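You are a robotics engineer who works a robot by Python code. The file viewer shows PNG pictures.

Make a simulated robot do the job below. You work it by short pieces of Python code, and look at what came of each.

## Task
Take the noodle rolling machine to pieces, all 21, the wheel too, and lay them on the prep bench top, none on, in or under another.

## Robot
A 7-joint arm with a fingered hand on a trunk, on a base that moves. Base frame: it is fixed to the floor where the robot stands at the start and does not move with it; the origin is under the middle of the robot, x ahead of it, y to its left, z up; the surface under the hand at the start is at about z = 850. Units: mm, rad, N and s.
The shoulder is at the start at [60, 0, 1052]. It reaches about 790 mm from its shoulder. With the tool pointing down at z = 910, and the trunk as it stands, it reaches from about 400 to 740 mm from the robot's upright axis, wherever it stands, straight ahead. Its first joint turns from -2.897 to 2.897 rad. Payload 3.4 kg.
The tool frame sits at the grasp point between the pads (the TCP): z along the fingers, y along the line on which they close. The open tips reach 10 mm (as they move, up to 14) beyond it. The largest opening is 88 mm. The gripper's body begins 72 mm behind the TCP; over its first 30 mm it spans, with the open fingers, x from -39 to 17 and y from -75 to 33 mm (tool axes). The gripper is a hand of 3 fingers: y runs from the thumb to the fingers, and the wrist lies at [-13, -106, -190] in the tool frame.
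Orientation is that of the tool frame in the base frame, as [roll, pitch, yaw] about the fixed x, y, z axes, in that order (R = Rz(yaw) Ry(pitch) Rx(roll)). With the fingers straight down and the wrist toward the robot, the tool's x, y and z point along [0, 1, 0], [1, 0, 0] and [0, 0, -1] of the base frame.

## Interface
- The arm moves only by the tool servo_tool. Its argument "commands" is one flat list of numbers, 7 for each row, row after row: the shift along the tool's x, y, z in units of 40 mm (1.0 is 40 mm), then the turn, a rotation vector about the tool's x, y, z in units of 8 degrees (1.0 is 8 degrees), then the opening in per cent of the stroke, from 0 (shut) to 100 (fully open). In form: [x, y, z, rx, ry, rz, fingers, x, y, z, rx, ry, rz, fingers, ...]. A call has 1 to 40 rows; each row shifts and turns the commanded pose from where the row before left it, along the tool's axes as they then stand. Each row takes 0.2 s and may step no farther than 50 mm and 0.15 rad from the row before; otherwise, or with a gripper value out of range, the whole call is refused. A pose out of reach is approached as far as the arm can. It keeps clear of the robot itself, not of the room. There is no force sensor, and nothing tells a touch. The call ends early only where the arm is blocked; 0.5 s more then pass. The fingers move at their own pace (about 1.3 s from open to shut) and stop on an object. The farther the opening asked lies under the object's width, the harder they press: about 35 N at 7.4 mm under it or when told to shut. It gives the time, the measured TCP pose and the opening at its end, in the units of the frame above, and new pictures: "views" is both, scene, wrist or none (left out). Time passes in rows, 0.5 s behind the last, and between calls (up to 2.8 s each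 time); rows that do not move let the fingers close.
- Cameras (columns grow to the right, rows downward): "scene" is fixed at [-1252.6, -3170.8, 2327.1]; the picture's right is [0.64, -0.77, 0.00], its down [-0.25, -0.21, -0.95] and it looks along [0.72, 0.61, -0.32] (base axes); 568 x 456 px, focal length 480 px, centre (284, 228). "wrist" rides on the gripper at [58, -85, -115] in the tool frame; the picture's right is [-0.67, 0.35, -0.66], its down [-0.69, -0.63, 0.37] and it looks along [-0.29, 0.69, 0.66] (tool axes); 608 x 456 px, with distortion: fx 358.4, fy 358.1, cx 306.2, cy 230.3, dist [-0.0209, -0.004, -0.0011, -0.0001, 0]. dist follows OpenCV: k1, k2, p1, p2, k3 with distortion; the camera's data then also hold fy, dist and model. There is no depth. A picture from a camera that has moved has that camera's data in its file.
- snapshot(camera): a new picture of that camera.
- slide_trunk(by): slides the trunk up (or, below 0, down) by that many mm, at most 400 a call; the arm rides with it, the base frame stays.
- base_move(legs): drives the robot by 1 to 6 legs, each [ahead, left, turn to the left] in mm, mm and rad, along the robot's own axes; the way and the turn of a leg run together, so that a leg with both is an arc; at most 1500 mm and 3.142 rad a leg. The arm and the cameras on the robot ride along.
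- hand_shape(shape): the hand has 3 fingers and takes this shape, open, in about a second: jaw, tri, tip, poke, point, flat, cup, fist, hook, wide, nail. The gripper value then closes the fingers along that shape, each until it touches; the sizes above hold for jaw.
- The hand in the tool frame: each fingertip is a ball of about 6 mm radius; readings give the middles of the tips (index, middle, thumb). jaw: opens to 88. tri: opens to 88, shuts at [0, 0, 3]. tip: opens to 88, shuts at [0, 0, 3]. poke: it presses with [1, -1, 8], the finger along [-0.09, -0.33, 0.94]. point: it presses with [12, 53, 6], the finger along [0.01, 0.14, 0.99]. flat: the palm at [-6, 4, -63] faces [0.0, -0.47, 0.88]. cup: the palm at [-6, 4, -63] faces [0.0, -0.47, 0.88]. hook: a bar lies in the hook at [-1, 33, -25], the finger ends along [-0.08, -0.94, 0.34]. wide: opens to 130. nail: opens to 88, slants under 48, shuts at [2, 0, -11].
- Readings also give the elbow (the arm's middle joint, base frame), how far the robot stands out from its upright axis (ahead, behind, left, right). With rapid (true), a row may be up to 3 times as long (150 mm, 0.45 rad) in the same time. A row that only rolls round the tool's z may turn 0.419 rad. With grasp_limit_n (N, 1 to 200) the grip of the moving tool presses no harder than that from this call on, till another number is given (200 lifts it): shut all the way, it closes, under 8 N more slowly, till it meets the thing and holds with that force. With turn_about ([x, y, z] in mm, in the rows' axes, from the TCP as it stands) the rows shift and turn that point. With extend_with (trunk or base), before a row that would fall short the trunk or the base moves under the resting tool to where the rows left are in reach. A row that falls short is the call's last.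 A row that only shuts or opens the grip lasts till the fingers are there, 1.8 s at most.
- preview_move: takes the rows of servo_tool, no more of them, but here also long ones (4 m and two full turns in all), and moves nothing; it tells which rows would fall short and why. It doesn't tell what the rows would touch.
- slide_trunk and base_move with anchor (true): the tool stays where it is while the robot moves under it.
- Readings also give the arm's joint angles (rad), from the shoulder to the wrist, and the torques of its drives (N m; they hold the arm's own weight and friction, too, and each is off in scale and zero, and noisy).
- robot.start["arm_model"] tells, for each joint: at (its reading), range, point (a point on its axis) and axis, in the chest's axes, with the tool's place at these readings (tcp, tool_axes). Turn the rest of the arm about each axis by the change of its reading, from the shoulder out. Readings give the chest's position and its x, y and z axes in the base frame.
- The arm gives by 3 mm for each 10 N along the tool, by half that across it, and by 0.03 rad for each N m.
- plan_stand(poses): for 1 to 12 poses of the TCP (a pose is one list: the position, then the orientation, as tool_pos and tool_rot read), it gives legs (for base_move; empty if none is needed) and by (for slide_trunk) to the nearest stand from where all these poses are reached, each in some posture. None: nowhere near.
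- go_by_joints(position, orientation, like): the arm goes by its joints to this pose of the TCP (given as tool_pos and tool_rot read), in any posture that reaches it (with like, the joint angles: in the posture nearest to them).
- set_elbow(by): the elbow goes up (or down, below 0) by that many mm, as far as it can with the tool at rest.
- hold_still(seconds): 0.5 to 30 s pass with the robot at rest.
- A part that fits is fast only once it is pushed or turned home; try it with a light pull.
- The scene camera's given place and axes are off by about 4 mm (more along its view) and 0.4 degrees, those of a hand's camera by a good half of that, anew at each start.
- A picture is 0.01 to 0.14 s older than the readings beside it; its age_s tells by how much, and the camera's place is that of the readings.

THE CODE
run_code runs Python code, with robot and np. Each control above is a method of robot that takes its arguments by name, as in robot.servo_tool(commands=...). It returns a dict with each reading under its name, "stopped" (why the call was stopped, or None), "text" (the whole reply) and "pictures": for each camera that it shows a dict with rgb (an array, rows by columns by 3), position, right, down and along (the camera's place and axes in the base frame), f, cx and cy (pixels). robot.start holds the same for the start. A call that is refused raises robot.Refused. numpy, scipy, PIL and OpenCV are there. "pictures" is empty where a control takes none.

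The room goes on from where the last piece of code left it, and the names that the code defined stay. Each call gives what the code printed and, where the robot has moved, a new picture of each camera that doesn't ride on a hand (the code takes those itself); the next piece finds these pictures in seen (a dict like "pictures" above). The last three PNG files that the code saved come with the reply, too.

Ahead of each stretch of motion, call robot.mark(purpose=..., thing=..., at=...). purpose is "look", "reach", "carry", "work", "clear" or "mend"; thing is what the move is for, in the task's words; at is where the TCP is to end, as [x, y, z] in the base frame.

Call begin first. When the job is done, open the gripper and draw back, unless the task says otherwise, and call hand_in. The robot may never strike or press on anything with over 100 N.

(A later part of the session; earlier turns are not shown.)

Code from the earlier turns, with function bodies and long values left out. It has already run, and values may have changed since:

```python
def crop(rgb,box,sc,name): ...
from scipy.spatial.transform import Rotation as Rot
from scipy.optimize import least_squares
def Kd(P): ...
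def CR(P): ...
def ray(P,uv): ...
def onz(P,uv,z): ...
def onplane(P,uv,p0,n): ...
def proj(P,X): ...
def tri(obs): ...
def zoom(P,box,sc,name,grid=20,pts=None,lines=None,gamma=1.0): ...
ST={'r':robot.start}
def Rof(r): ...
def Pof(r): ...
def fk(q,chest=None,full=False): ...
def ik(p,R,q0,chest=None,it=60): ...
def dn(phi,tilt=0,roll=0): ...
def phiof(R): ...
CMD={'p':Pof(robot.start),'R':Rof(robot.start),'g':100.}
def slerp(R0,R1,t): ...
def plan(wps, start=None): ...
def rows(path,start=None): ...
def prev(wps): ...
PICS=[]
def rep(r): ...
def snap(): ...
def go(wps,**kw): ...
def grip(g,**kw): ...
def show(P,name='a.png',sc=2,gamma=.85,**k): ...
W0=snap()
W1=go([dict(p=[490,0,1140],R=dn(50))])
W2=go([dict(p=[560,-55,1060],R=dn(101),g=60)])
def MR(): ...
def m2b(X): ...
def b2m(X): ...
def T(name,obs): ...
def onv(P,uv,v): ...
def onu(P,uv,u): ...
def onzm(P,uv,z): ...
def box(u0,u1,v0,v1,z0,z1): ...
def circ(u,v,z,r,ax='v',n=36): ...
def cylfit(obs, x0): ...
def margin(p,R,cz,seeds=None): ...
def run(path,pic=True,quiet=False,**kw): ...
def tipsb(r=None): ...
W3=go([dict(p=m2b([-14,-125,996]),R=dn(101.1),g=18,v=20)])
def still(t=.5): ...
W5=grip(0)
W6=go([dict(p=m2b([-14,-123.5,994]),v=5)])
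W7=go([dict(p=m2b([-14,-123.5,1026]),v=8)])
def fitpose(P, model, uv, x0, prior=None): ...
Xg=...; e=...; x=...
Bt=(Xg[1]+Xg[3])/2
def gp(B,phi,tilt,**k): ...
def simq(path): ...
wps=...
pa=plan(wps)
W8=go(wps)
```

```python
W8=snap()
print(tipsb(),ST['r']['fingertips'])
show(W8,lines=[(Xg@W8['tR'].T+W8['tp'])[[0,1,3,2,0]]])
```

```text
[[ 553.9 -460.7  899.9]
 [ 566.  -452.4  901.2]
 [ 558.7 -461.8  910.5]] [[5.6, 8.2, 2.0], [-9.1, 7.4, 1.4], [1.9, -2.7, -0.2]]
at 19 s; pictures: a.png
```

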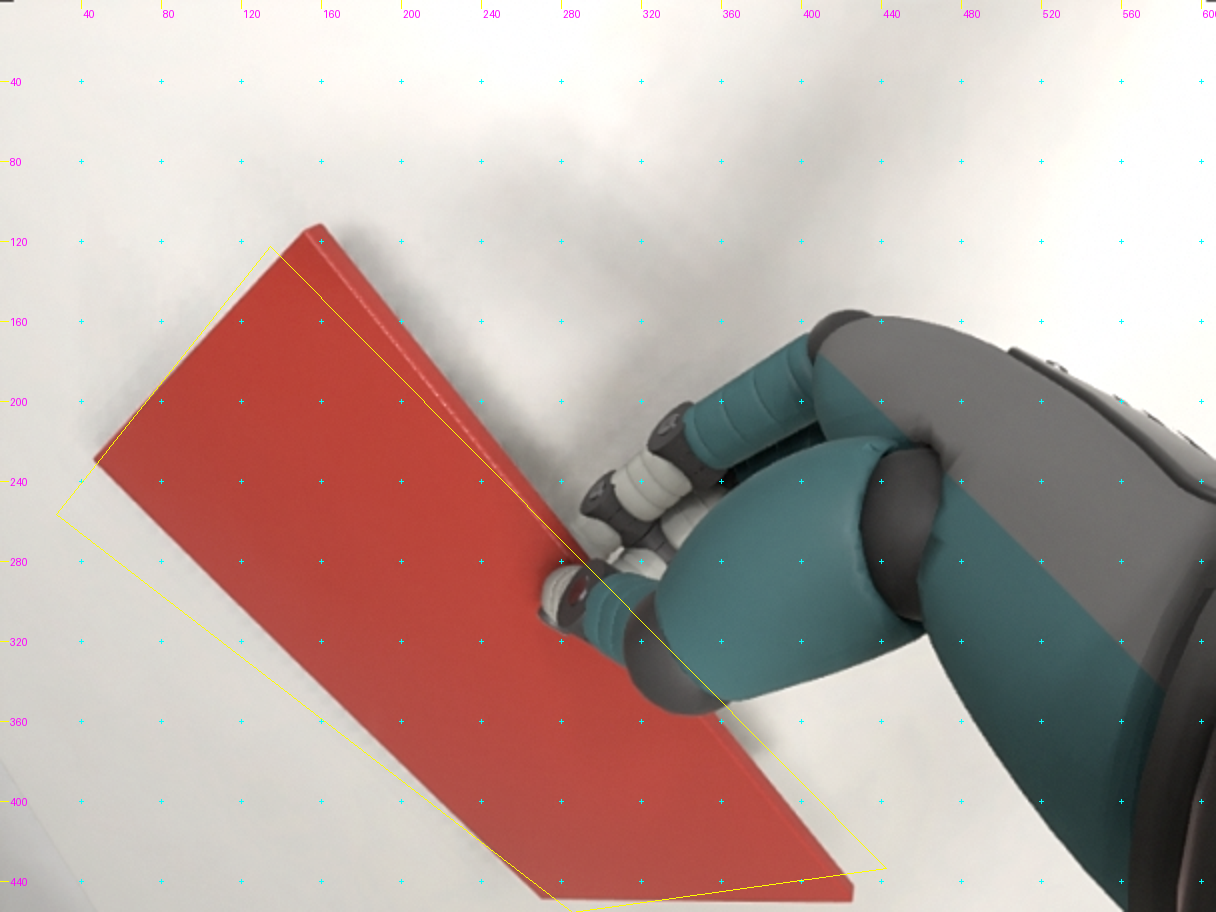

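```python
x,Xg2,e=fitpose(W8,lambda x:np.array([[101.5,0,0],[101.5,0,116.7],[-101.5,0,0],[-101.5,0,116.7]]),[(152,114.7),(46,229),(425,450),(270,448.5)],[-14,-2,-5,0,0,0])
print(x,np.degrees(x[3:6]),e);print(Xg2@W8['tR'].T+W8['tp'])
```

```text
[-13.4   0.5  -0.6   0.1   0.1   0.1] [4.8 5.8 4.5] [ 0.   0.1 -0.2 -0.3 -0.3 -0.   0.5  0.2]
[[ 479.9 -497.2  903.4]
 [ 529.4 -589.9  852.8]
 [ 660.9 -405.9  913.2]
 [ 710.4 -498.7  862.7]]
at 19 s; pictures: none, as the robot has not moved
```

```python
h=np.array([np.cos(np.radians(122)),np.sin(np.radians(122)),0])
p0=CMD['p'].copy()
W9=go([dict(p=np.r_[p0[:2]+h[:2]*4,868],R=dn(122,62,-1),v=8)])
print(tipsb(),ST['r']['fingertips'])
show(W9)
```

```text
t 20.3 p [559.0, -456.0, 872.9] phi 121.2 err [1.4 0.3 4.9] rerr [ 0.  -0.4 -0. ] w 6.4 q [0.737, 1.258, 0.216, 0.592, -0.403, 0.901, -2.665] trq [0.43, -5.36, -0.09, 0.78, 0.49, 1.56, -0.02] chest z 1057.0 
[[ 553.8 -458.1  865.6]
 [ 561.9 -450.9  865.6]
 [ 558.6 -456.8  875.6]] [[5.6, 6.9, 2.4], [-5.1, 7.8, 1.1], [0.7, -2.6, -0.9]]
at 20 s; pictures: scene, a.png
```

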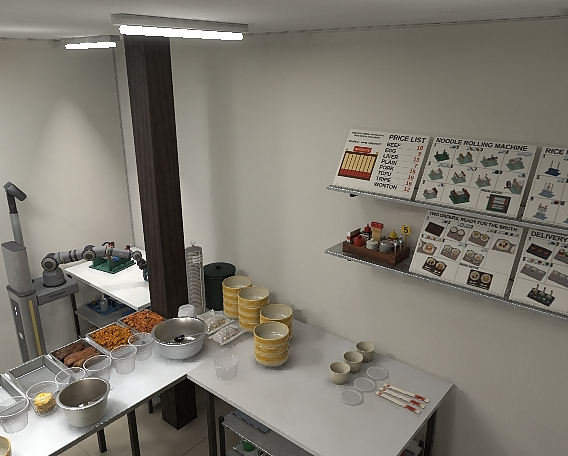

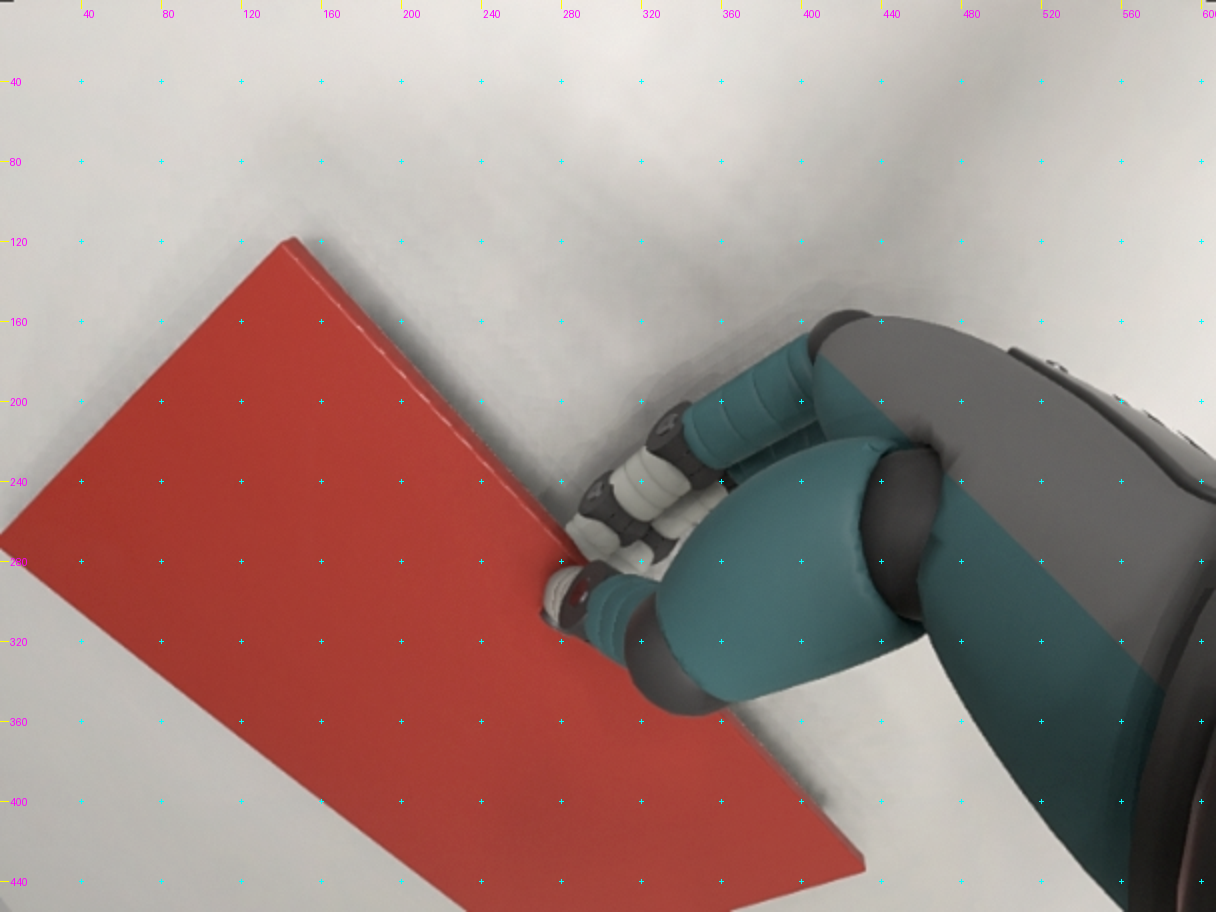

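```python
p0=CMD['p'].copy()
go([dict(p=np.r_[p0[:2]+h[:2]*2,869],R=dn(122,51,0),w=.06)],pic=False)
robot.mark(purpose='clear',thing='gear guard',at=list(p0+h*60+[0,0,60]))
W10=go([dict(p=np.r_[p0[:2]+h[:2]*14,871],g=16,v=4,b=3),dict(p=np.r_[p0[:2]+h[:2]*40,900],R=dn(118,45),g=35,v=15,b=15),dict(p=[500,-330,990],R=dn(108,22),g=45,v=35)])
show(W10)
```

```text
t 21.6 p [556.4, -455.1, 871.2] phi 122.0 err [-0.1 -0.5  2.2] rerr [-5.7 -4.2  0.8] w 5.3 q [0.7, 1.477, 0.253, 0.164, -0.375, 1.157, -2.77] trq [-0.62, -10.14, -0.01, -2.2, 0.38, 0.3, 0.04] chest z 1056.9 
t 24.2 p [489.9, -319.4, 971.8] phi 107.7 err [-10.1  10.6 -18.2] rerr [-5.8 -4.2  0.7] w 39.5 q [0.78, 0.929, 0.36, 0.775, -0.166, 1.559, -2.44] trq [-0.34, -11.95, 0.24, -4.51, 0.13, 0.06, 0.02] chest z 1055.5
at 24 s; pictures: scene, a.png
```

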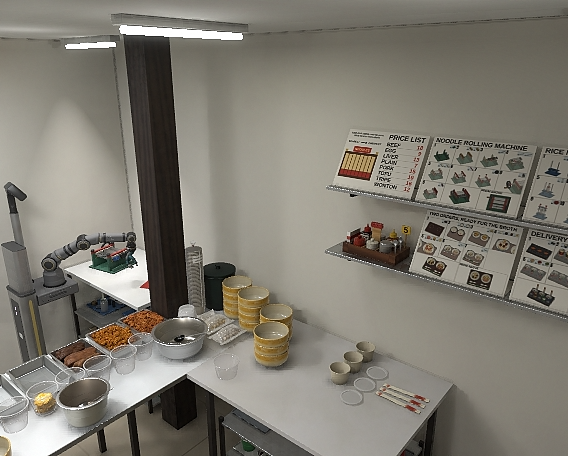

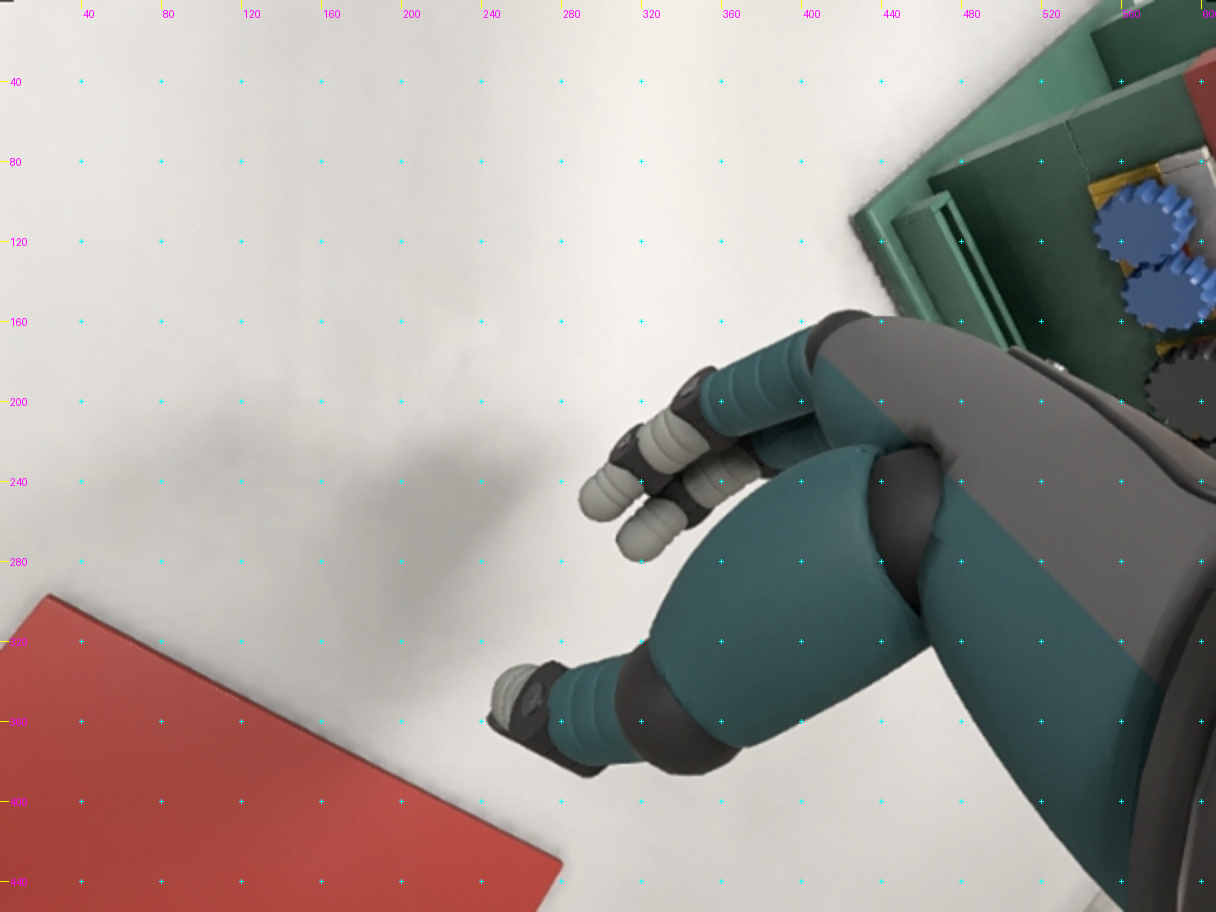

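```python
print(onz(W10,(24,298),854),onz(W10,(281,431),854))
def sync():
    r=ST['r'];CMD.update(p=Pof(r),R=Rof(r))
def run(path,pic=True,quiet=False,tol=(5,2.0),**kw):
    for i in range(0,len(path),40):
        pa=path[i:i+40]
        r=robot.servo_tool(commands=rows(pa),**kw);ST['r']=r
        CMD.update(p=pa[-1][0],R=pa[-1][1],g=pa[-1][2])
        ep=np.linalg.norm(Pof(r)-CMD['p']);er=np.degrees(Rot.from_matrix(Rof(r)@CMD['R'].T).magnitude())
        if r['stopped'] or 'out of reach' in r['text'] or 'short by' in r['text']:
            rep(r);print(r['text']);sync();snap();raise RuntimeError('stopped')
        if ep>tol[0] or er>tol[1]:
            rep(r);print(r['text']);snap();raise RuntimeError('off')
    if not quiet: rep(r)
    if pic: return snap()
sync()
Rw=dn(101.1,0,-20);Pw=m2b([45,122,996])
wps=[dict(p=[480,-180,1050],R=dn(103,10,-10),b=60),dict(p=m2b([10,10,1075]),R=Rw,g=36)]
print(prev(wps+[dict(p=Pw-Rw[:,2]*40,b=15),dict(p=Pw),dict(p=Pw+MR()[:,1]*35),dict(p=Pw+MR()[:,1]*35+[-20,0,130])]))
robot.mark(purpose='reach',thing='wheel',at=list(Pw-Rw[:,2]*40))
W11=go(wps)
show(W11)
```

```text
[ 445.5 -430.9  854. ] [ 625.4 -342.1  854. ]
every row is in reach
fingertips at the last pose, as now bent (base frame): [[527.0, 257.0, 1121.0], [540.0, 259.0, 1126.0], [542.0, 207.0, 1123.0]]
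t 27.9 p [548.4, 81.9, 1073.9] phi 101.0 err [-0.4  2.3 -1.1] rerr [ 0.1  0.4 -0.1] w 29.7 q [0.536, 0.548, 0.696, 1.265, 0.368, 1.241, -1.916] trq [0.34, -8.88, 1.42, -4.55, 0.53, -0.11, -0.02] chest z 1055.5
at 28 s; pictures: scene, a.png
```

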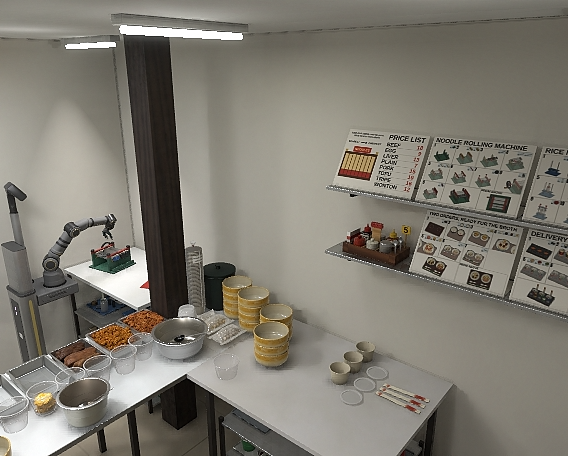

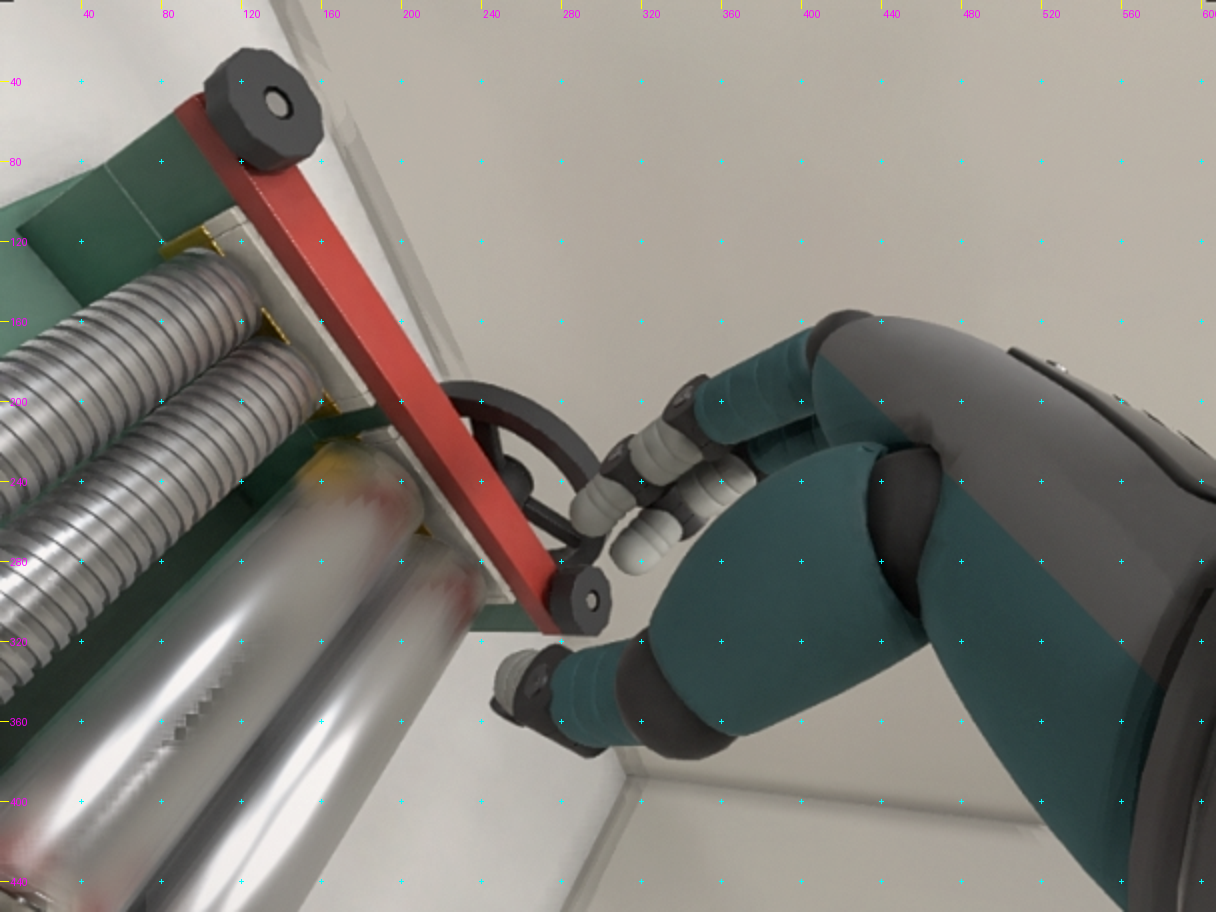

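```python
zoom(W11,(0,10,200,210),5.5,'a.png',gamma=.75,grid=10)
zoom(W11,(150,170,350,370),5.5,'b.png',gamma=.6,grid=10,pts=tipsb())
zoom(W10,(410,0,608,240),4.5,'c.png',gamma=.6,grid=10)
```

```text
at 28 s; pictures: a.png, b.png, c.png
```

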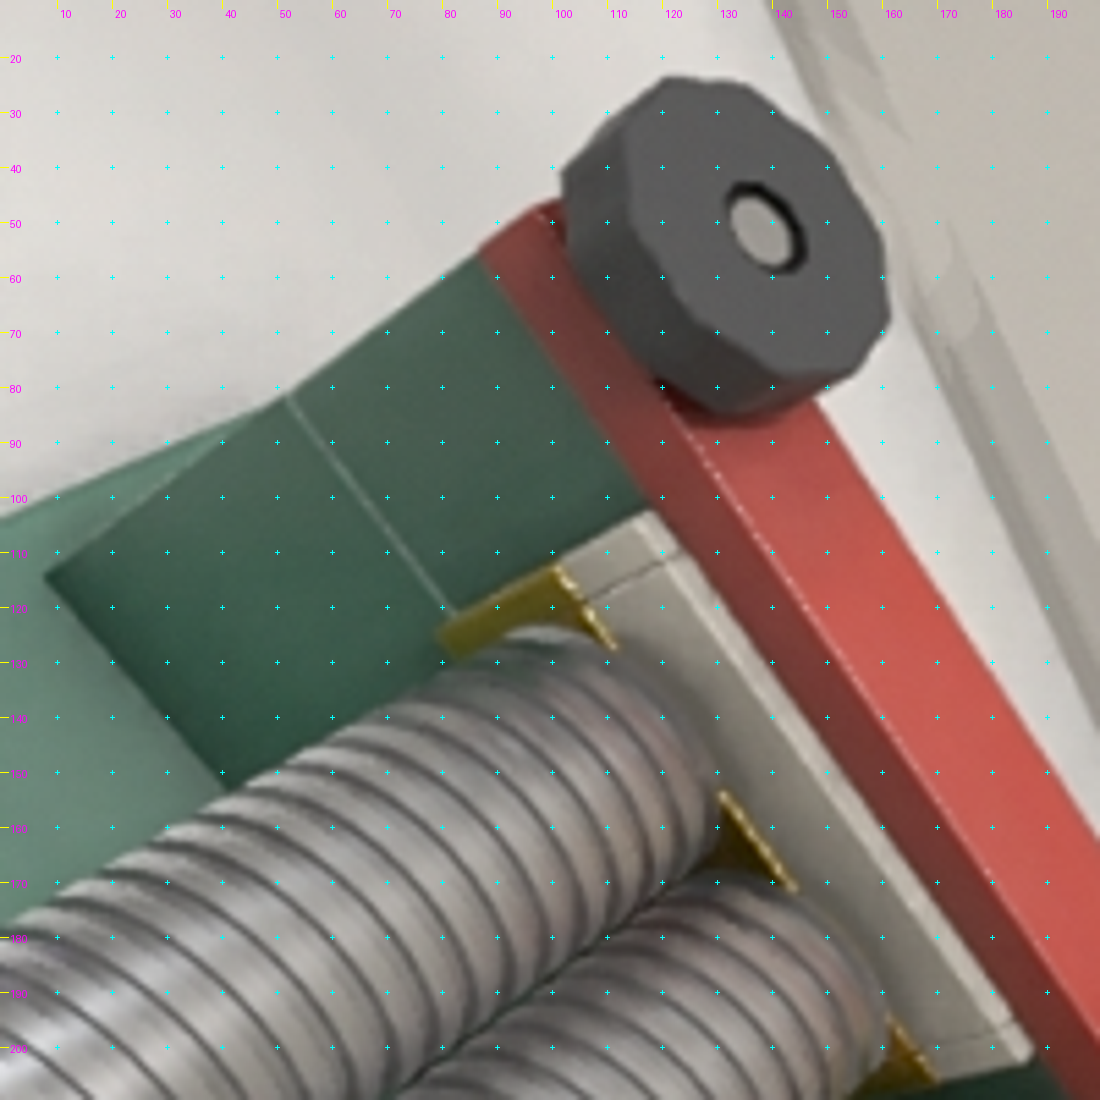

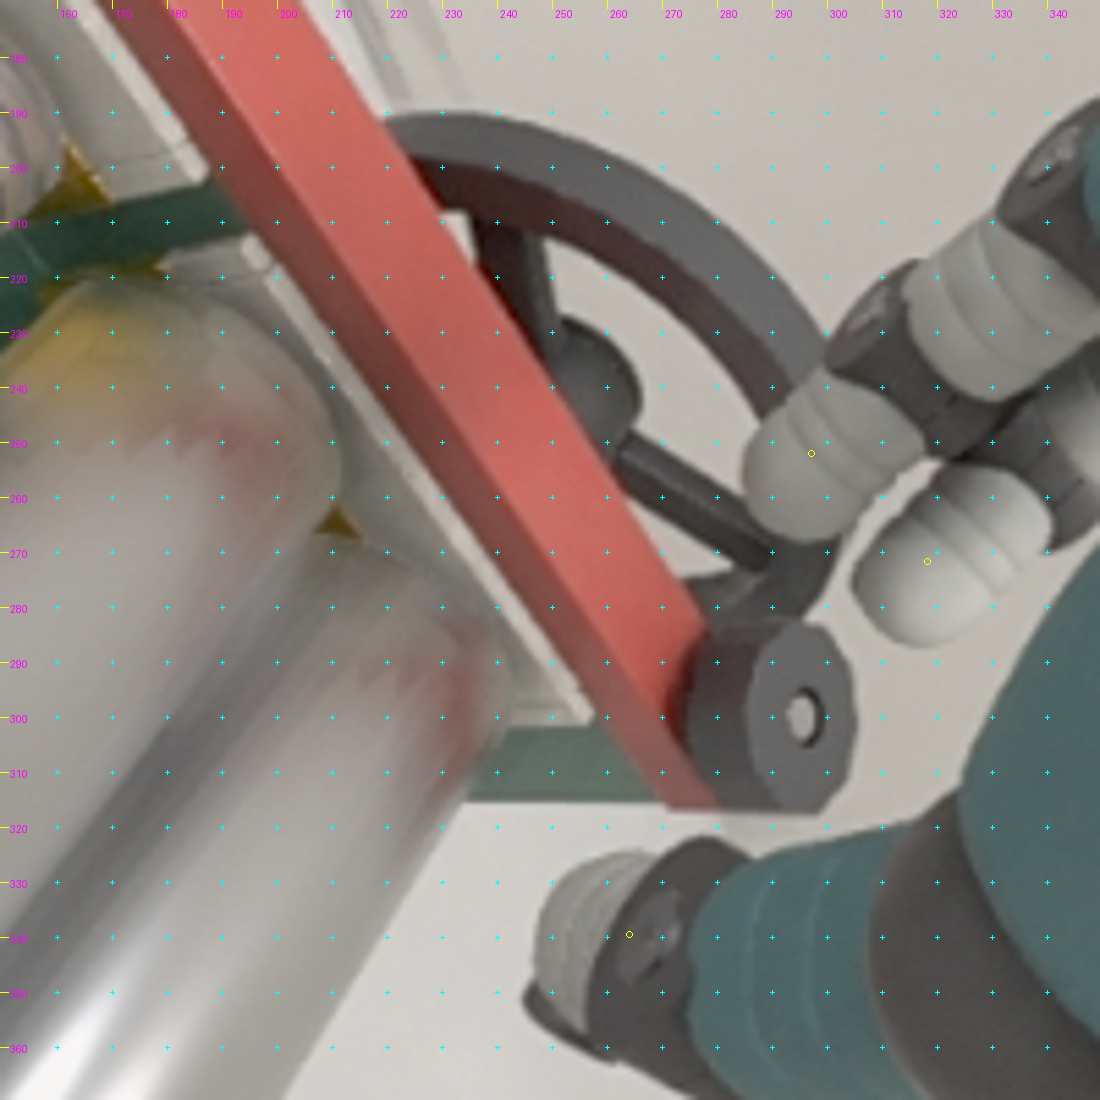

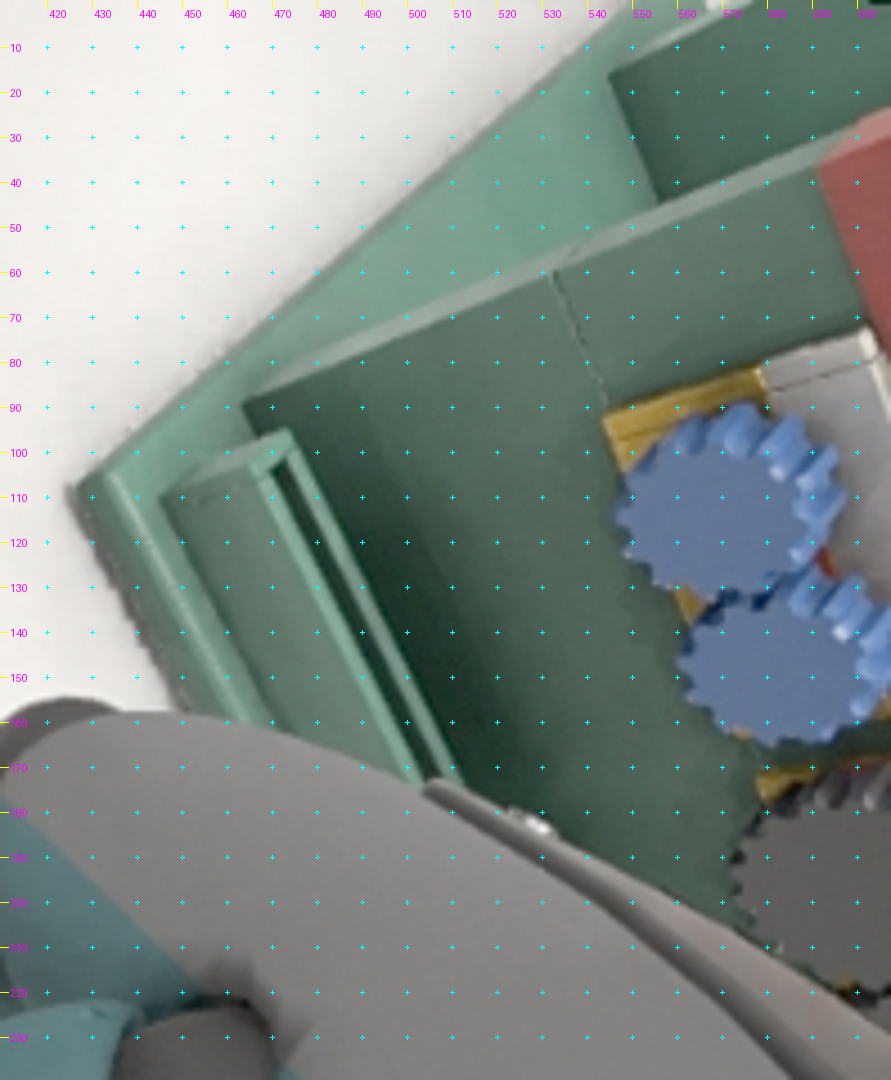

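```python
OBS={'A':[(W0,(77.8,283.4)),(W1,(69.3,153.8)),(W2,(240.2,61.7)),(W11,(138.8,51.0))],
'B':[(W0,(187.2,132.2)),(W1,(277,170.6)),(W11,(295.8,300))],
'C':[(W1,(115.3,405)),(W2,(110.5,186.6)),(W7,(168.5,134.5))],
'D':[(W0,(302,221)),(W7,(408.5,368))],
'Lbar b':[(W1,(46,182.5)),(W2,(210.6,76.5)),(W11,(86,55.5))],
'Lbar t':[(W1,(48.5,176)),(W2,(217.3,68)),(W11,(96.5,46.8))],
'UL1 n':[(W1,(86,186)),(W2,(232.5,102.5)),(W11,(114.5,104))],
'UL1 f':[(W1,(173.5,188.5)),(W2,(288.5,156.5)),(W11,(185,202.5)),(W3,(360,126)),(W7,(337,145))],
'LL1 t':[(W1,(82,195.5)),(W2,(223.7,112.3)),(W11,(100,112.3))],
'LL1 b':[(W1,(77,208)),(W2,(211,128)),(W11,(78.5,124.5))],
'wallL':[(W0,(48,333)),(W1,(27,234)),(W2,(162,143)),(W11,(7.5,114.5)),(W10,(544.5,16)),(W7,(203.5,128))],
'UR1 n':[(W2,(110.5,236.5)),(W3,(184.5,165.5)),(W10,(601,73)),(W5,(206.5,146))],
'LR1 t':[(W2,(102,248.5)),(W3,(170,183)),(W10,(578,81.5)),(W5,(189.5,165.5))],
'Rbar b':[(W2,(70,205)),(W3,(141.5,120)),(W10,(592,36)),(W6,(142,119))],
'UL2 n':[(W1,(181.5,189)),(W2,(296,163)),(W11,(193.5,215.5))],
'UL2 f':[(W1,(257.5,190.5)),(W11,(254.5,301))],
'corner':[(W0,(182,57)),(W1,(329,180)),(W11,(313,388))]}
for P in PICS: P.setdefault('raw',(np.array(P['position'],float),CR(P)))
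def adj(P,c,n=np.zeros(6)):
    pos,C=P['raw'];R=P['tR'];Q=dict(P)
    dR=Rot.from_rotvec(R@np.radians(c[3:6])+np.radians(n[3:])).as_matrix()
    Q['position']=pos+R@c[:3]+n[:3];C2=C@dR.T;Q['right'],Q['down'],Q['along']=C2;return Q
def BA(OBS):
    ids=sorted({P['i'] for o in OBS.values() for P,_ in o});names=list(OBS)
    X0=np.array([tri(OBS[k])[0] for k in names])
    def f(x):
        c=x[:6];N=x[6:6+6*len(ids)].reshape(-1,6);X=x[6+6*len(ids):].reshape(-1,3)
        Q={i:adj(PICS[i],c,N[j]) for j,i in enumerate(ids)};e=[]
        for k,Xk in zip(names,X):
            for P,uv in OBS[k]: e+=list((proj(Q[P['i']],Xk)[0]-uv)/(.35 if len(k)==1 else .7))
        return np.r_[e,c[:3]/2,c[3:]/.25,(N[:,:3]/.5).ravel(),(N[:,3:]/.1).ravel()]
    r=least_squares(f,np.r_[np.zeros(6+6*len(ids)),X0.ravel()],loss='soft_l1',f_scale=2)
    sd=np.sqrt(np.diag(np.linalg.inv(r.jac.T@r.jac)))
    return r.x[:6],dict(zip(ids,r.x[6:6+6*len(ids)].reshape(-1,6))),dict(zip(names,r.x[6+6*len(ids):].reshape(-1,3))),r,sd
c,N,X,r,sd=BA(OBS)
with np.printoptions(precision=2):
    print(c,sd[:6],r.cost,len(r.fun));print(N)
for k in X: print(k,X[k],b2m(X[k]))
```

```text
[-1.02  1.06  0.19 -0.03  0.09  0.11] [0.78 0.78 1.42 0.12 0.12 0.14] 22.818869140068884 176
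{0: array([ 0.2 , -0.13, -0.12, -0.05, -0.03,  0.01]), 1: array([-0.28,  0.16,  0.19,  0.04,  0.01, -0.  ]), 2: array([-0.83, -0.08, -0.29, -0.13,  0.06,  0.08]), 3: array([ 0.22,  0.25,  0.45,  0.08, -0.01, -0.08]), 7: array([ 0.21,  0.15,  0.1 ,  0.02, -0.02, -0.02]), 8: array([ 0.03, -0.39, -0.32, -0.06, -0.02,  0.01]), 9: array([ 0.35, -0.11, -0.53, -0.05, -0.02, -0.01]), 12: array([-0.05,  0.01, -0.06, -0.01,  0.  ,  0.02]), 13: array([-0.03,  0.12,  0.62,  0.1 ,  0.04,  0.01])}
A [ 428.6  131.9 1003.1] [ -97.9   84.5 1003.1]
B [ 618.4  168.8 1002.7] [  95.5   84.  1002.7]
C [ 461.1  -34.4 1003.1] [ -98.   -85.  1003.1]
D [ 651.4    2.2 1002.8] [  95.8  -85.7 1002.8]
Lbar b [420.  121.1 976.9] [-108.4   75.5  976.9]
Lbar t [420.  120.4 988.6] [-108.5   74.8  988.6]
UL1 n [446.1 125.9 973.2] [-81.9  75.2 973.2]
UL1 f [514.6 138.3 974. ] [-12.2  74.2 974. ]
LL1 t [446.4 124.6 959.1] [-81.8  73.9 959.1]
LL1 b [447.  123.7 935.4] [-81.4  72.8 935.4]
wallL [419.7 122.4 867.4] [-108.4   76.8  867.4]
UR1 n [478.6 -41.1 975.7] [-82.1 -95.  975.7]
LR1 t [479.5 -43.2 961.4] [-81.6 -97.2 961.4]
Rbar b [452.6 -45.5 977.9] [-108.4  -94.3  977.9]
UL2 n [524.3 139.9 974.2] [ -2.5  73.9 974.2]
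UL2 f [609.1 155.9 974.5] [ 83.9  73.2 974.5]
corner [885.8 298.1 853.4] [382.8 159.5 853.4]
at 28 s; pictures: none, as the robot has not moved
```

```python
CAL=c.copy();MO=np.array([539.9,67.1,0]);MY=10.95
for P in PICS:
    Q=adj(P,CAL,N.get(P['i'],np.zeros(6)))
    for k in ('position','right','down','along'): P[k]=Q[k]
def snap():
    P=robot.snapshot(camera='wrist')['pictures']['wrist'];r=ST['r'];P['tp']=Pof(r);P['tR']=Rof(r);P['tips']=r['fingertips'];P['w']=r['width'];P['i']=len(PICS)
    P['raw']=(np.array(P['position'],float),CR(P));P=adj(P,CAL);PICS.append(P);return P
def circfit(obs,x0,mk):
    def f(x):
        o=[]
        for P,uv,k in obs:
            c=proj(P,mk(x,k));a=c[:-1];d=c[1:]-a;t=np.clip(((np.array(uv)-a)*d).sum(1)/(d*d).sum(1),0,1)
            o.append(np.linalg.norm(a+d*t[:,None]-uv,axis=1).min())
        return o
    r=least_squares(f,x0);return r.x,r.fun
ob=[(W11,(230,189.6),'o'),(W11,(260,197.5),'o'),(W11,(285,214),'o'),(W11,(297,228),'o'),(W11,(226,197.5),'i'),(W11,(250,204.5),'i'),(W11,(275,220),'i'),(W11,(292,238.5),'i'),(W11,(232,208),'ii'),(W11,(260,218),'ii'),(W11,(285,242),'ii'),
(W0,(149,109.5),'o'),(W0,(159,117),'i'),(W0,(87.5,190),'o'),(W0,(98,196.5),'i'),(W0,(120,141),'o'),
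(W1,(200,133.5),'o'),(W1,(230,129.5),'o'),(W1,(255,135),'o'),(W1,(266,154),'i'),(W1,(169,160),'o'),(W2,(333,144.5),'o'),(W2,(360,152.5),'o'),(W2,(333,150.5),'i'),(W2,(333,158),'ii')]
xw,e=circfit(ob,[61,952,116,128,53,43],lambda x,k:circ(x[0],x[3] if k=='o' else x[2],x[1],x[5] if k=='ii' else x[4],n=180)[0])
print(xw,e)
for uv in [(241,210),(243,229),(265,251),(288,270)]: 
    q=onv(W11,uv,xw[2]+2);print('spoke',q,np.degrees(np.arctan2(q[2]-xw[1],q[0]-xw[0])))
print('hub',onzm(W0,(149.5,156),xw[1]),onzm(W0,(135.5,174),xw[1]),onzm(W0,(121,140),xw[1]),onzm(W0,(108,156),xw[1]))
print('gears',onv(W10,(568,116),-110),onv(W10,(582,149),-110),onv(W10,(546,114),-110),onv(W10,(572,196),-110))
print('shaft ends',onzm(W0,(118,198),xw[1]),onzm(W0,(90,234),xw[1]),onzm(W0,(70,260),xw[1]))
print('handle',onzm(W0,(74.5,145),xw[1]-40))
```

```text
[ 63.7 951.7 116.1 127.8  53.3  44.4] [0.2 0.4 0.1 0.2 0.7 0.2 0.5 0.6 0.3 0.1 0.  0.4 0.5 0.2 0.3 0.6 1.3 0.  0.6 0.1 0.4 0.3 0.1 0.5 0.2]
spoke [ 26.4 118.1 971.1] 152.54272564550513
spoke [ 44.6 118.1 961.1] 153.6993727739787
spoke [ 70.5 118.1 969.2] 68.74700308117112
spoke [ 94.4 118.1 980.7] 43.31982806795686
hub [ 80.9 100.6 951.7] [ 49.8 100.5 951.7] [ 76.2 132.6 951.7] [ 49.2 131.6 951.7]
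gears [ -60.9 -110.   953.1] [ -30.7 -110.   953.4] [ -67.2 -110.   938.7] [  13.6 -110.   931.6]
shaft ends [ 13.4  99.6 951.7] [-34.8  99.7 951.7] [-65.   99.6 951.7]
handle [ 64.4 167.7 911.7]
at 28 s; pictures: none, as the robot has not moved
```

```python
Rw=dn(100.95,-4,-20);a=np.radians(110);Pw=m2b([63.3+49.5*np.cos(a),122,952+49.5*np.sin(a)])
robot.mark(purpose='reach',thing='wheel',at=list(Pw))
W12=go([dict(p=Pw-Rw[:,2]*55+[0,0,5],R=Rw,g=38,b=25,v=30),dict(p=Pw-Rw[:,2]*18,v=14)])
print(b2m(tipsb()),ST['r']['fingertips'])
L=circ(63.3,116.1,952,53.3)+circ(63.3,127.8,952,53.3)+circ(63.3,116.1,952,44.4)
zoom(W12,(120,140,400,420),4,'a.png',gamma=.6,pts=tipsb(),lines=L)
```

```text
t 29.8 p [558.7, 193.6, 1014.4] phi 100.8 err [ 2.3  0.2 -1. ] rerr [-0.1  0.1 -0.1] w 30.4 q [0.328, 0.668, 0.714, 1.333, 0.36, 0.958, -1.834] trq [-0.03, -9.14, 1.91, -4.5, 0.45, -0.19, -0.03] chest z 1055.6 
[[  39.1  143.3 1010.5]
 [  52.   143.4 1016. ]
 [  43.3   97.6 1010.1]] [[5.1, 22.4, 3.9], [-8.9, 22.8, 3.2], [0.1, -23.3, 2.8]]
at 30 s; pictures: scene, a.png
```

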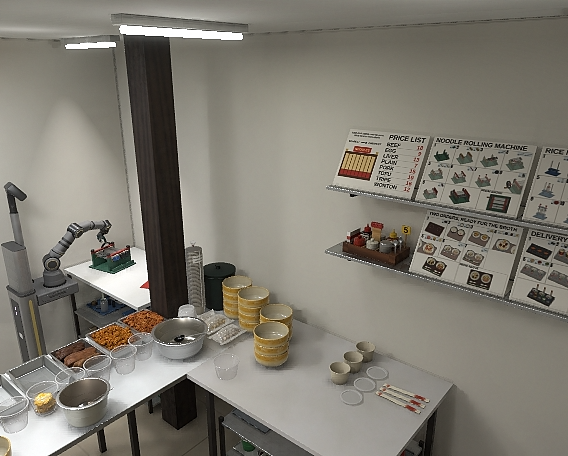

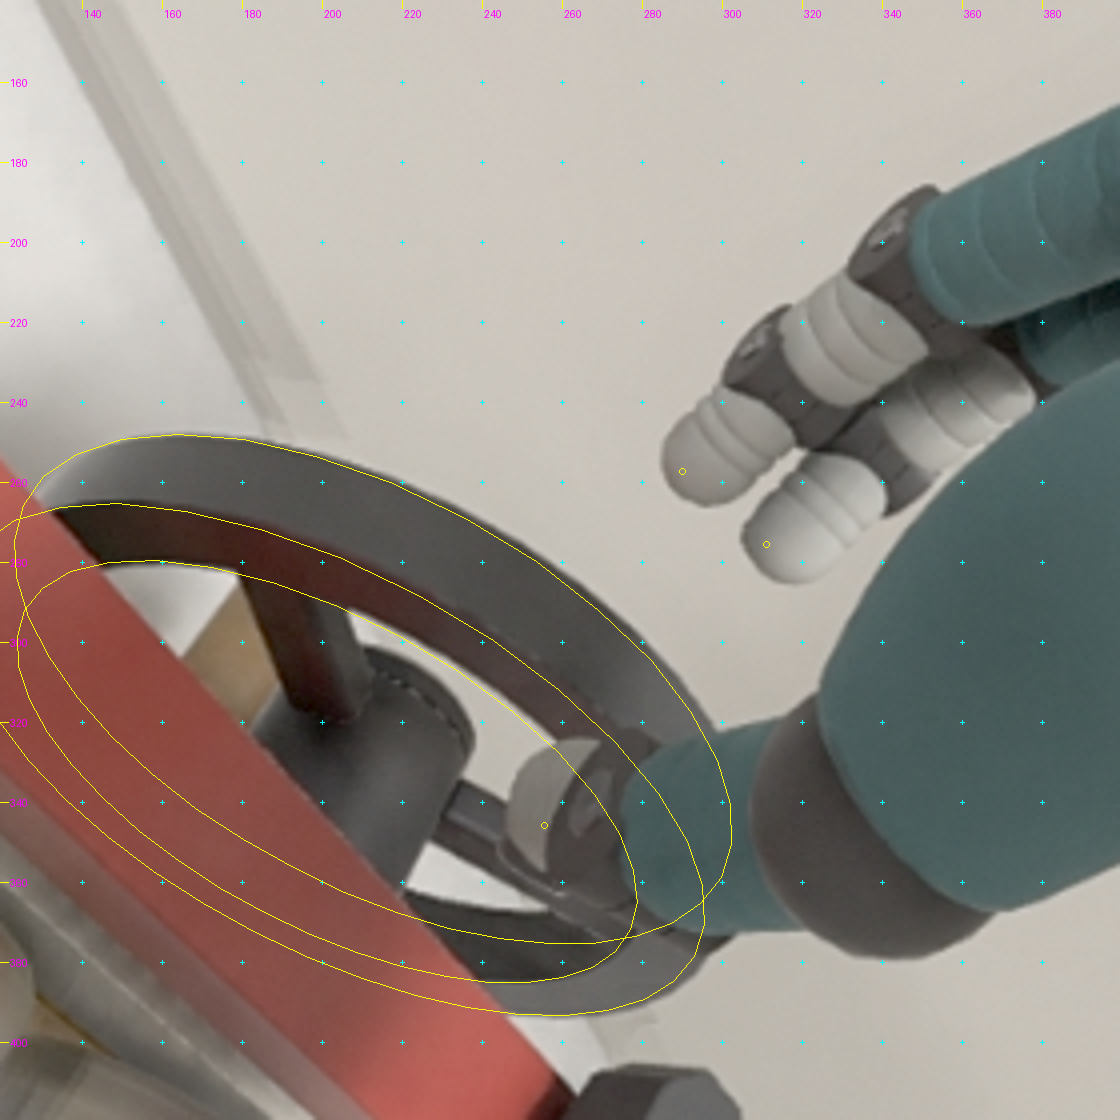

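```python
U=MR()[:,0];V=MR()[:,1];Z=np.array([0,0,1.])
Pw=m2b([62+48*np.cos(a),122,952.5+48*np.sin(a)])
go([dict(p=Pw,v=8)],pic=False)
W13=grip(0)
print(b2m(tipsb()),ST['r']['fingertips'])
robot.mark(purpose='work',thing='wheel: pull it off its shaft',at=list(Pw+V*38))
W14=go([dict(p=Pw+V*7,v=2)],tol=(9,4))
print(b2m(tipsb()),ST['r']['fingertips'])
zoom(W13,(120,140,400,420),3.5,'a.png',gamma=.6,pts=tipsb(),lines=L)
zoom(W14,(120,140,400,420),3.5,'b.png',gamma=.6,pts=tipsb(),lines=L)
```

```text
t 30.9 p [562.5, 197.3, 996.6] phi 100.8 err [ 1.   1.8 -1. ] rerr [-0.1  0.1 -0.1] w 30.4 q [0.311, 0.71, 0.703, 1.328, 0.349, 0.927, -1.85] trq [0.08, -9.33, 2.12, -4.32, 0.5, -0.19, -0.03] chest z 1055.6 
t 32.6 p [562.5, 197.1, 996.3] phi 100.8 err [ 1.   1.6 -1.3] rerr [-0.1 -0.  -0.2] w 3.1 q [0.312, 0.71, 0.705, 1.33, 0.349, 0.925, -1.85] trq [-0.76, -9.88, 2.38, -4.8, 0.54, -0.03, 0.05] chest z 1055.6 
[[ 42.9 132.1 990.3]
 [ 51.9 132.3 995.1]
 [ 46.5 115.2 992.5]] [[6.0, 8.3, 4.8], [-4.1, 8.9, 3.4], [1.4, -8.4, 2.9]]
t 33.7 p [561.8, 200.2, 995.3] phi 100.7 err [ 1.7 -2.2 -2.3] rerr [-0.3  0.1 -0.2] w 1.9 q [0.302, 0.709, 0.702, 1.33, 0.346, 0.918, -1.841] trq [-4.57, -10.26, 5.33, -3.81, 1.71, 0.02, 0.08] chest z 1055.1 
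[[ 42.8 134.7 990.4]
 [ 52.5 134.4 994. ]
 [ 46.4 116.  991.9]] [[5.6, 7.8, 3.7], [-4.7, 7.8, 3.6], [1.2, -10.7, 2.4]]
at 34 s; pictures: scene, a.png, b.png
```

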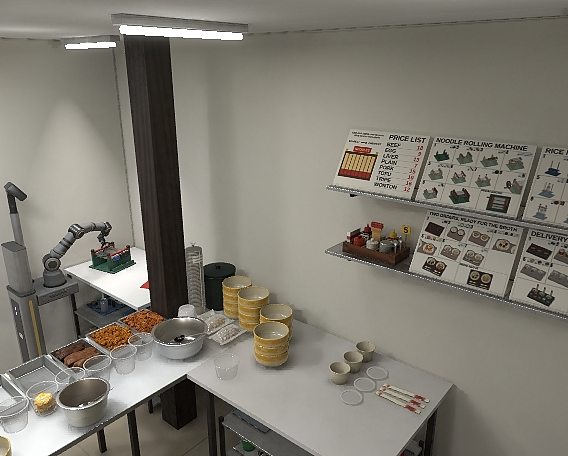

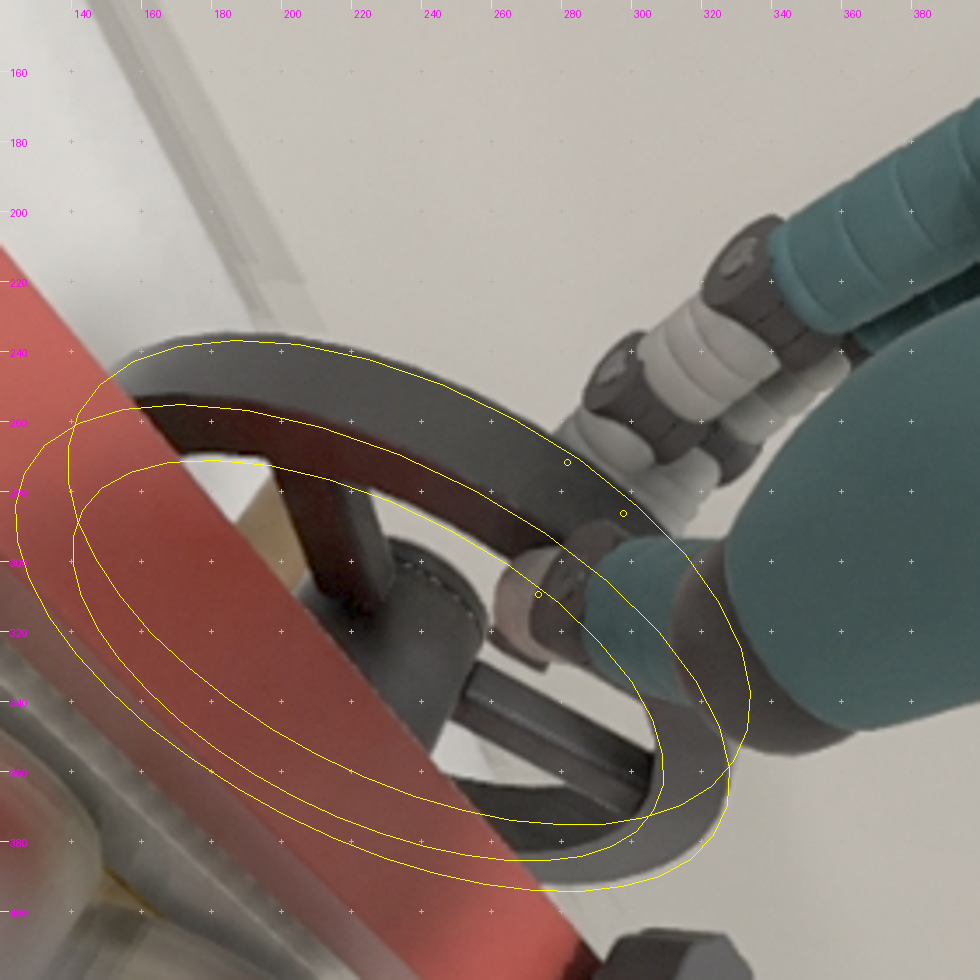

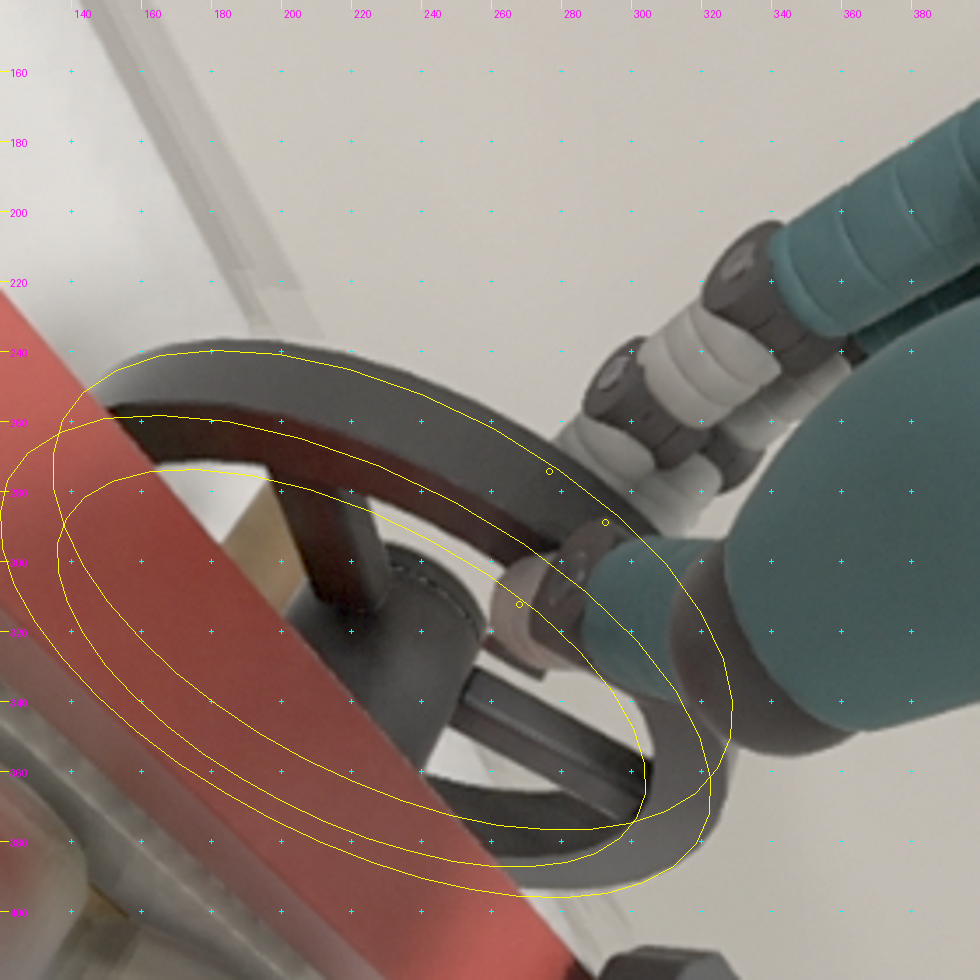

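```python
def wrench(t0,r=None):
    r=r or ST['r'];p,R,pts,axs=fk(r['joint angles'],full=True)
    J=np.cross(axs,p-pts)/1000;d=np.array(r['joint torques'])-np.array(t0);Wt=np.array([1,1,1,1,3,3,3.])
    return np.linalg.lstsq(J*Wt[:,None],d*Wt,rcond=None)[0]
t0=[0.0,-9.5,2.2,-4.5,0.5,-0.1,0]
print(wrench(t0)@MR())
W15=go([dict(p=Pw+V*12,v=2)],tol=(12,4))
print(b2m(tipsb()),ST['r']['fingertips'],wrench(t0)@MR())
zoom(W15,(120,140,400,420),3.5,'b.png',gamma=.6,pts=tipsb(),lines=L)
```

```text
[0.8 7.8 1. ]
t 34.9 p [560.5, 209.1, 997.1] phi 100.8 err [ 1.3  1.8 -0.5] rerr [-0.1  0.1 -0.1] w 1.8 q [0.288, 0.709, 0.703, 1.33, 0.344, 0.909, -1.829] trq [-0.01, -9.48, 2.15, -5.13, 0.58, -0.07, 0.01] chest z 1055.9 
[[ 41.9 143.1 991.5]
 [ 52.9 143.4 995.8]
 [ 46.9 125.  993.7]] [[7.1, 7.2, 3.9], [-4.7, 7.8, 3.6], [1.2, -10.7, 2.4]] [-0.  -0.1  0.6]
at 35 s; pictures: scene, b.png
```

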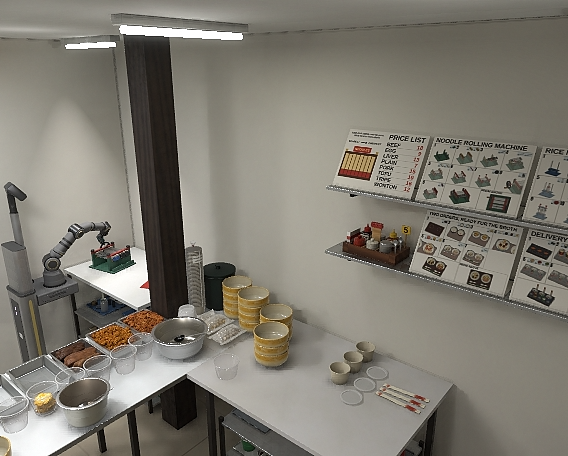

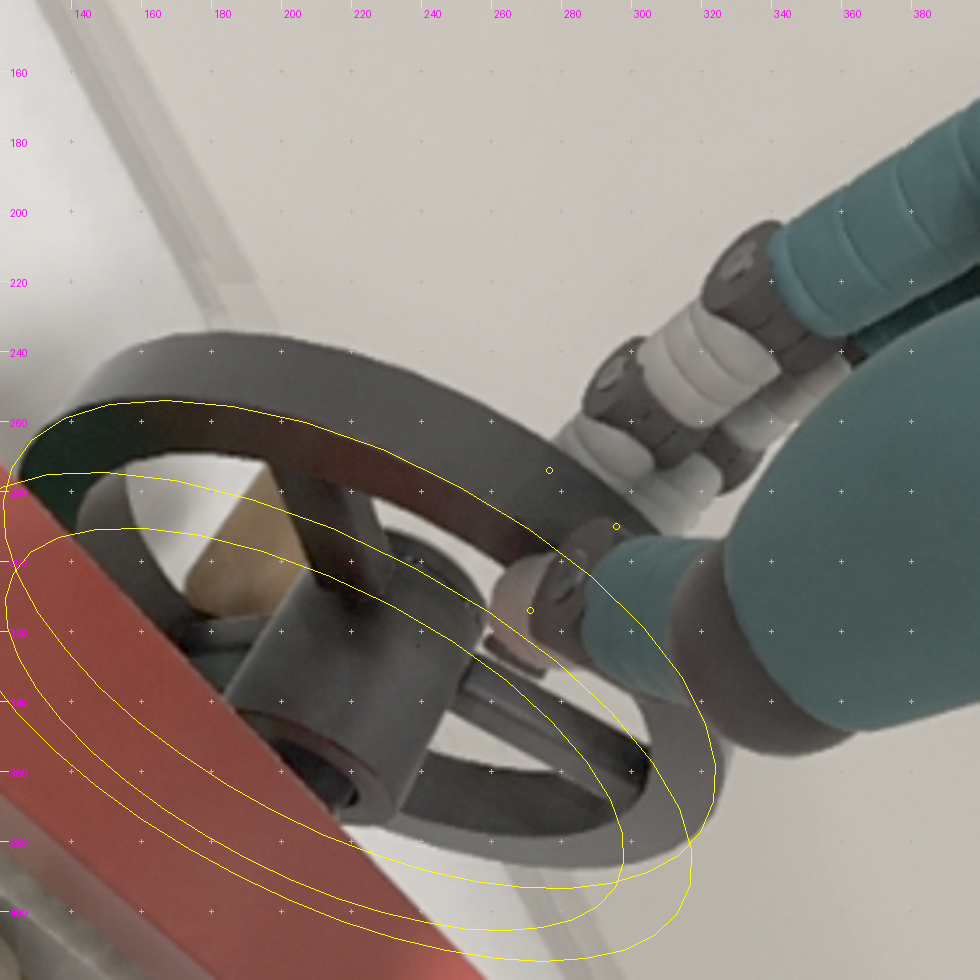

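```python
W16=go([dict(p=Pw+V*33,v=5)],tol=(12,4))
print(b2m(tipsb()),ST['r']['fingertips'],wrench(t0)@MR())
zoom(W16,(80,180,380,450),4,'b.png',gamma=.55)
```

```text
t 36.7 p [556.6, 230.3, 998.2] phi 100.8 err [1.4 2.4 0.6] rerr [-0.1  0.1 -0.1] w 1.7 q [0.239, 0.709, 0.702, 1.328, 0.335, 0.881, -1.791] trq [-0.56, -9.85, 2.24, -5.33, 0.51, -0.23, 0.05] chest z 1055.9 
[[ 44.1 167.1 993.2]
 [ 57.1 165.  999.3]
 [ 46.  148.2 994. ]] [[5.0, 9.7, 4.2], [-9.3, 8.0, 2.8], [2.5, -9.1, 2.9]] [0.7 0.3 0.7]
at 37 s; pictures: scene, b.png
```

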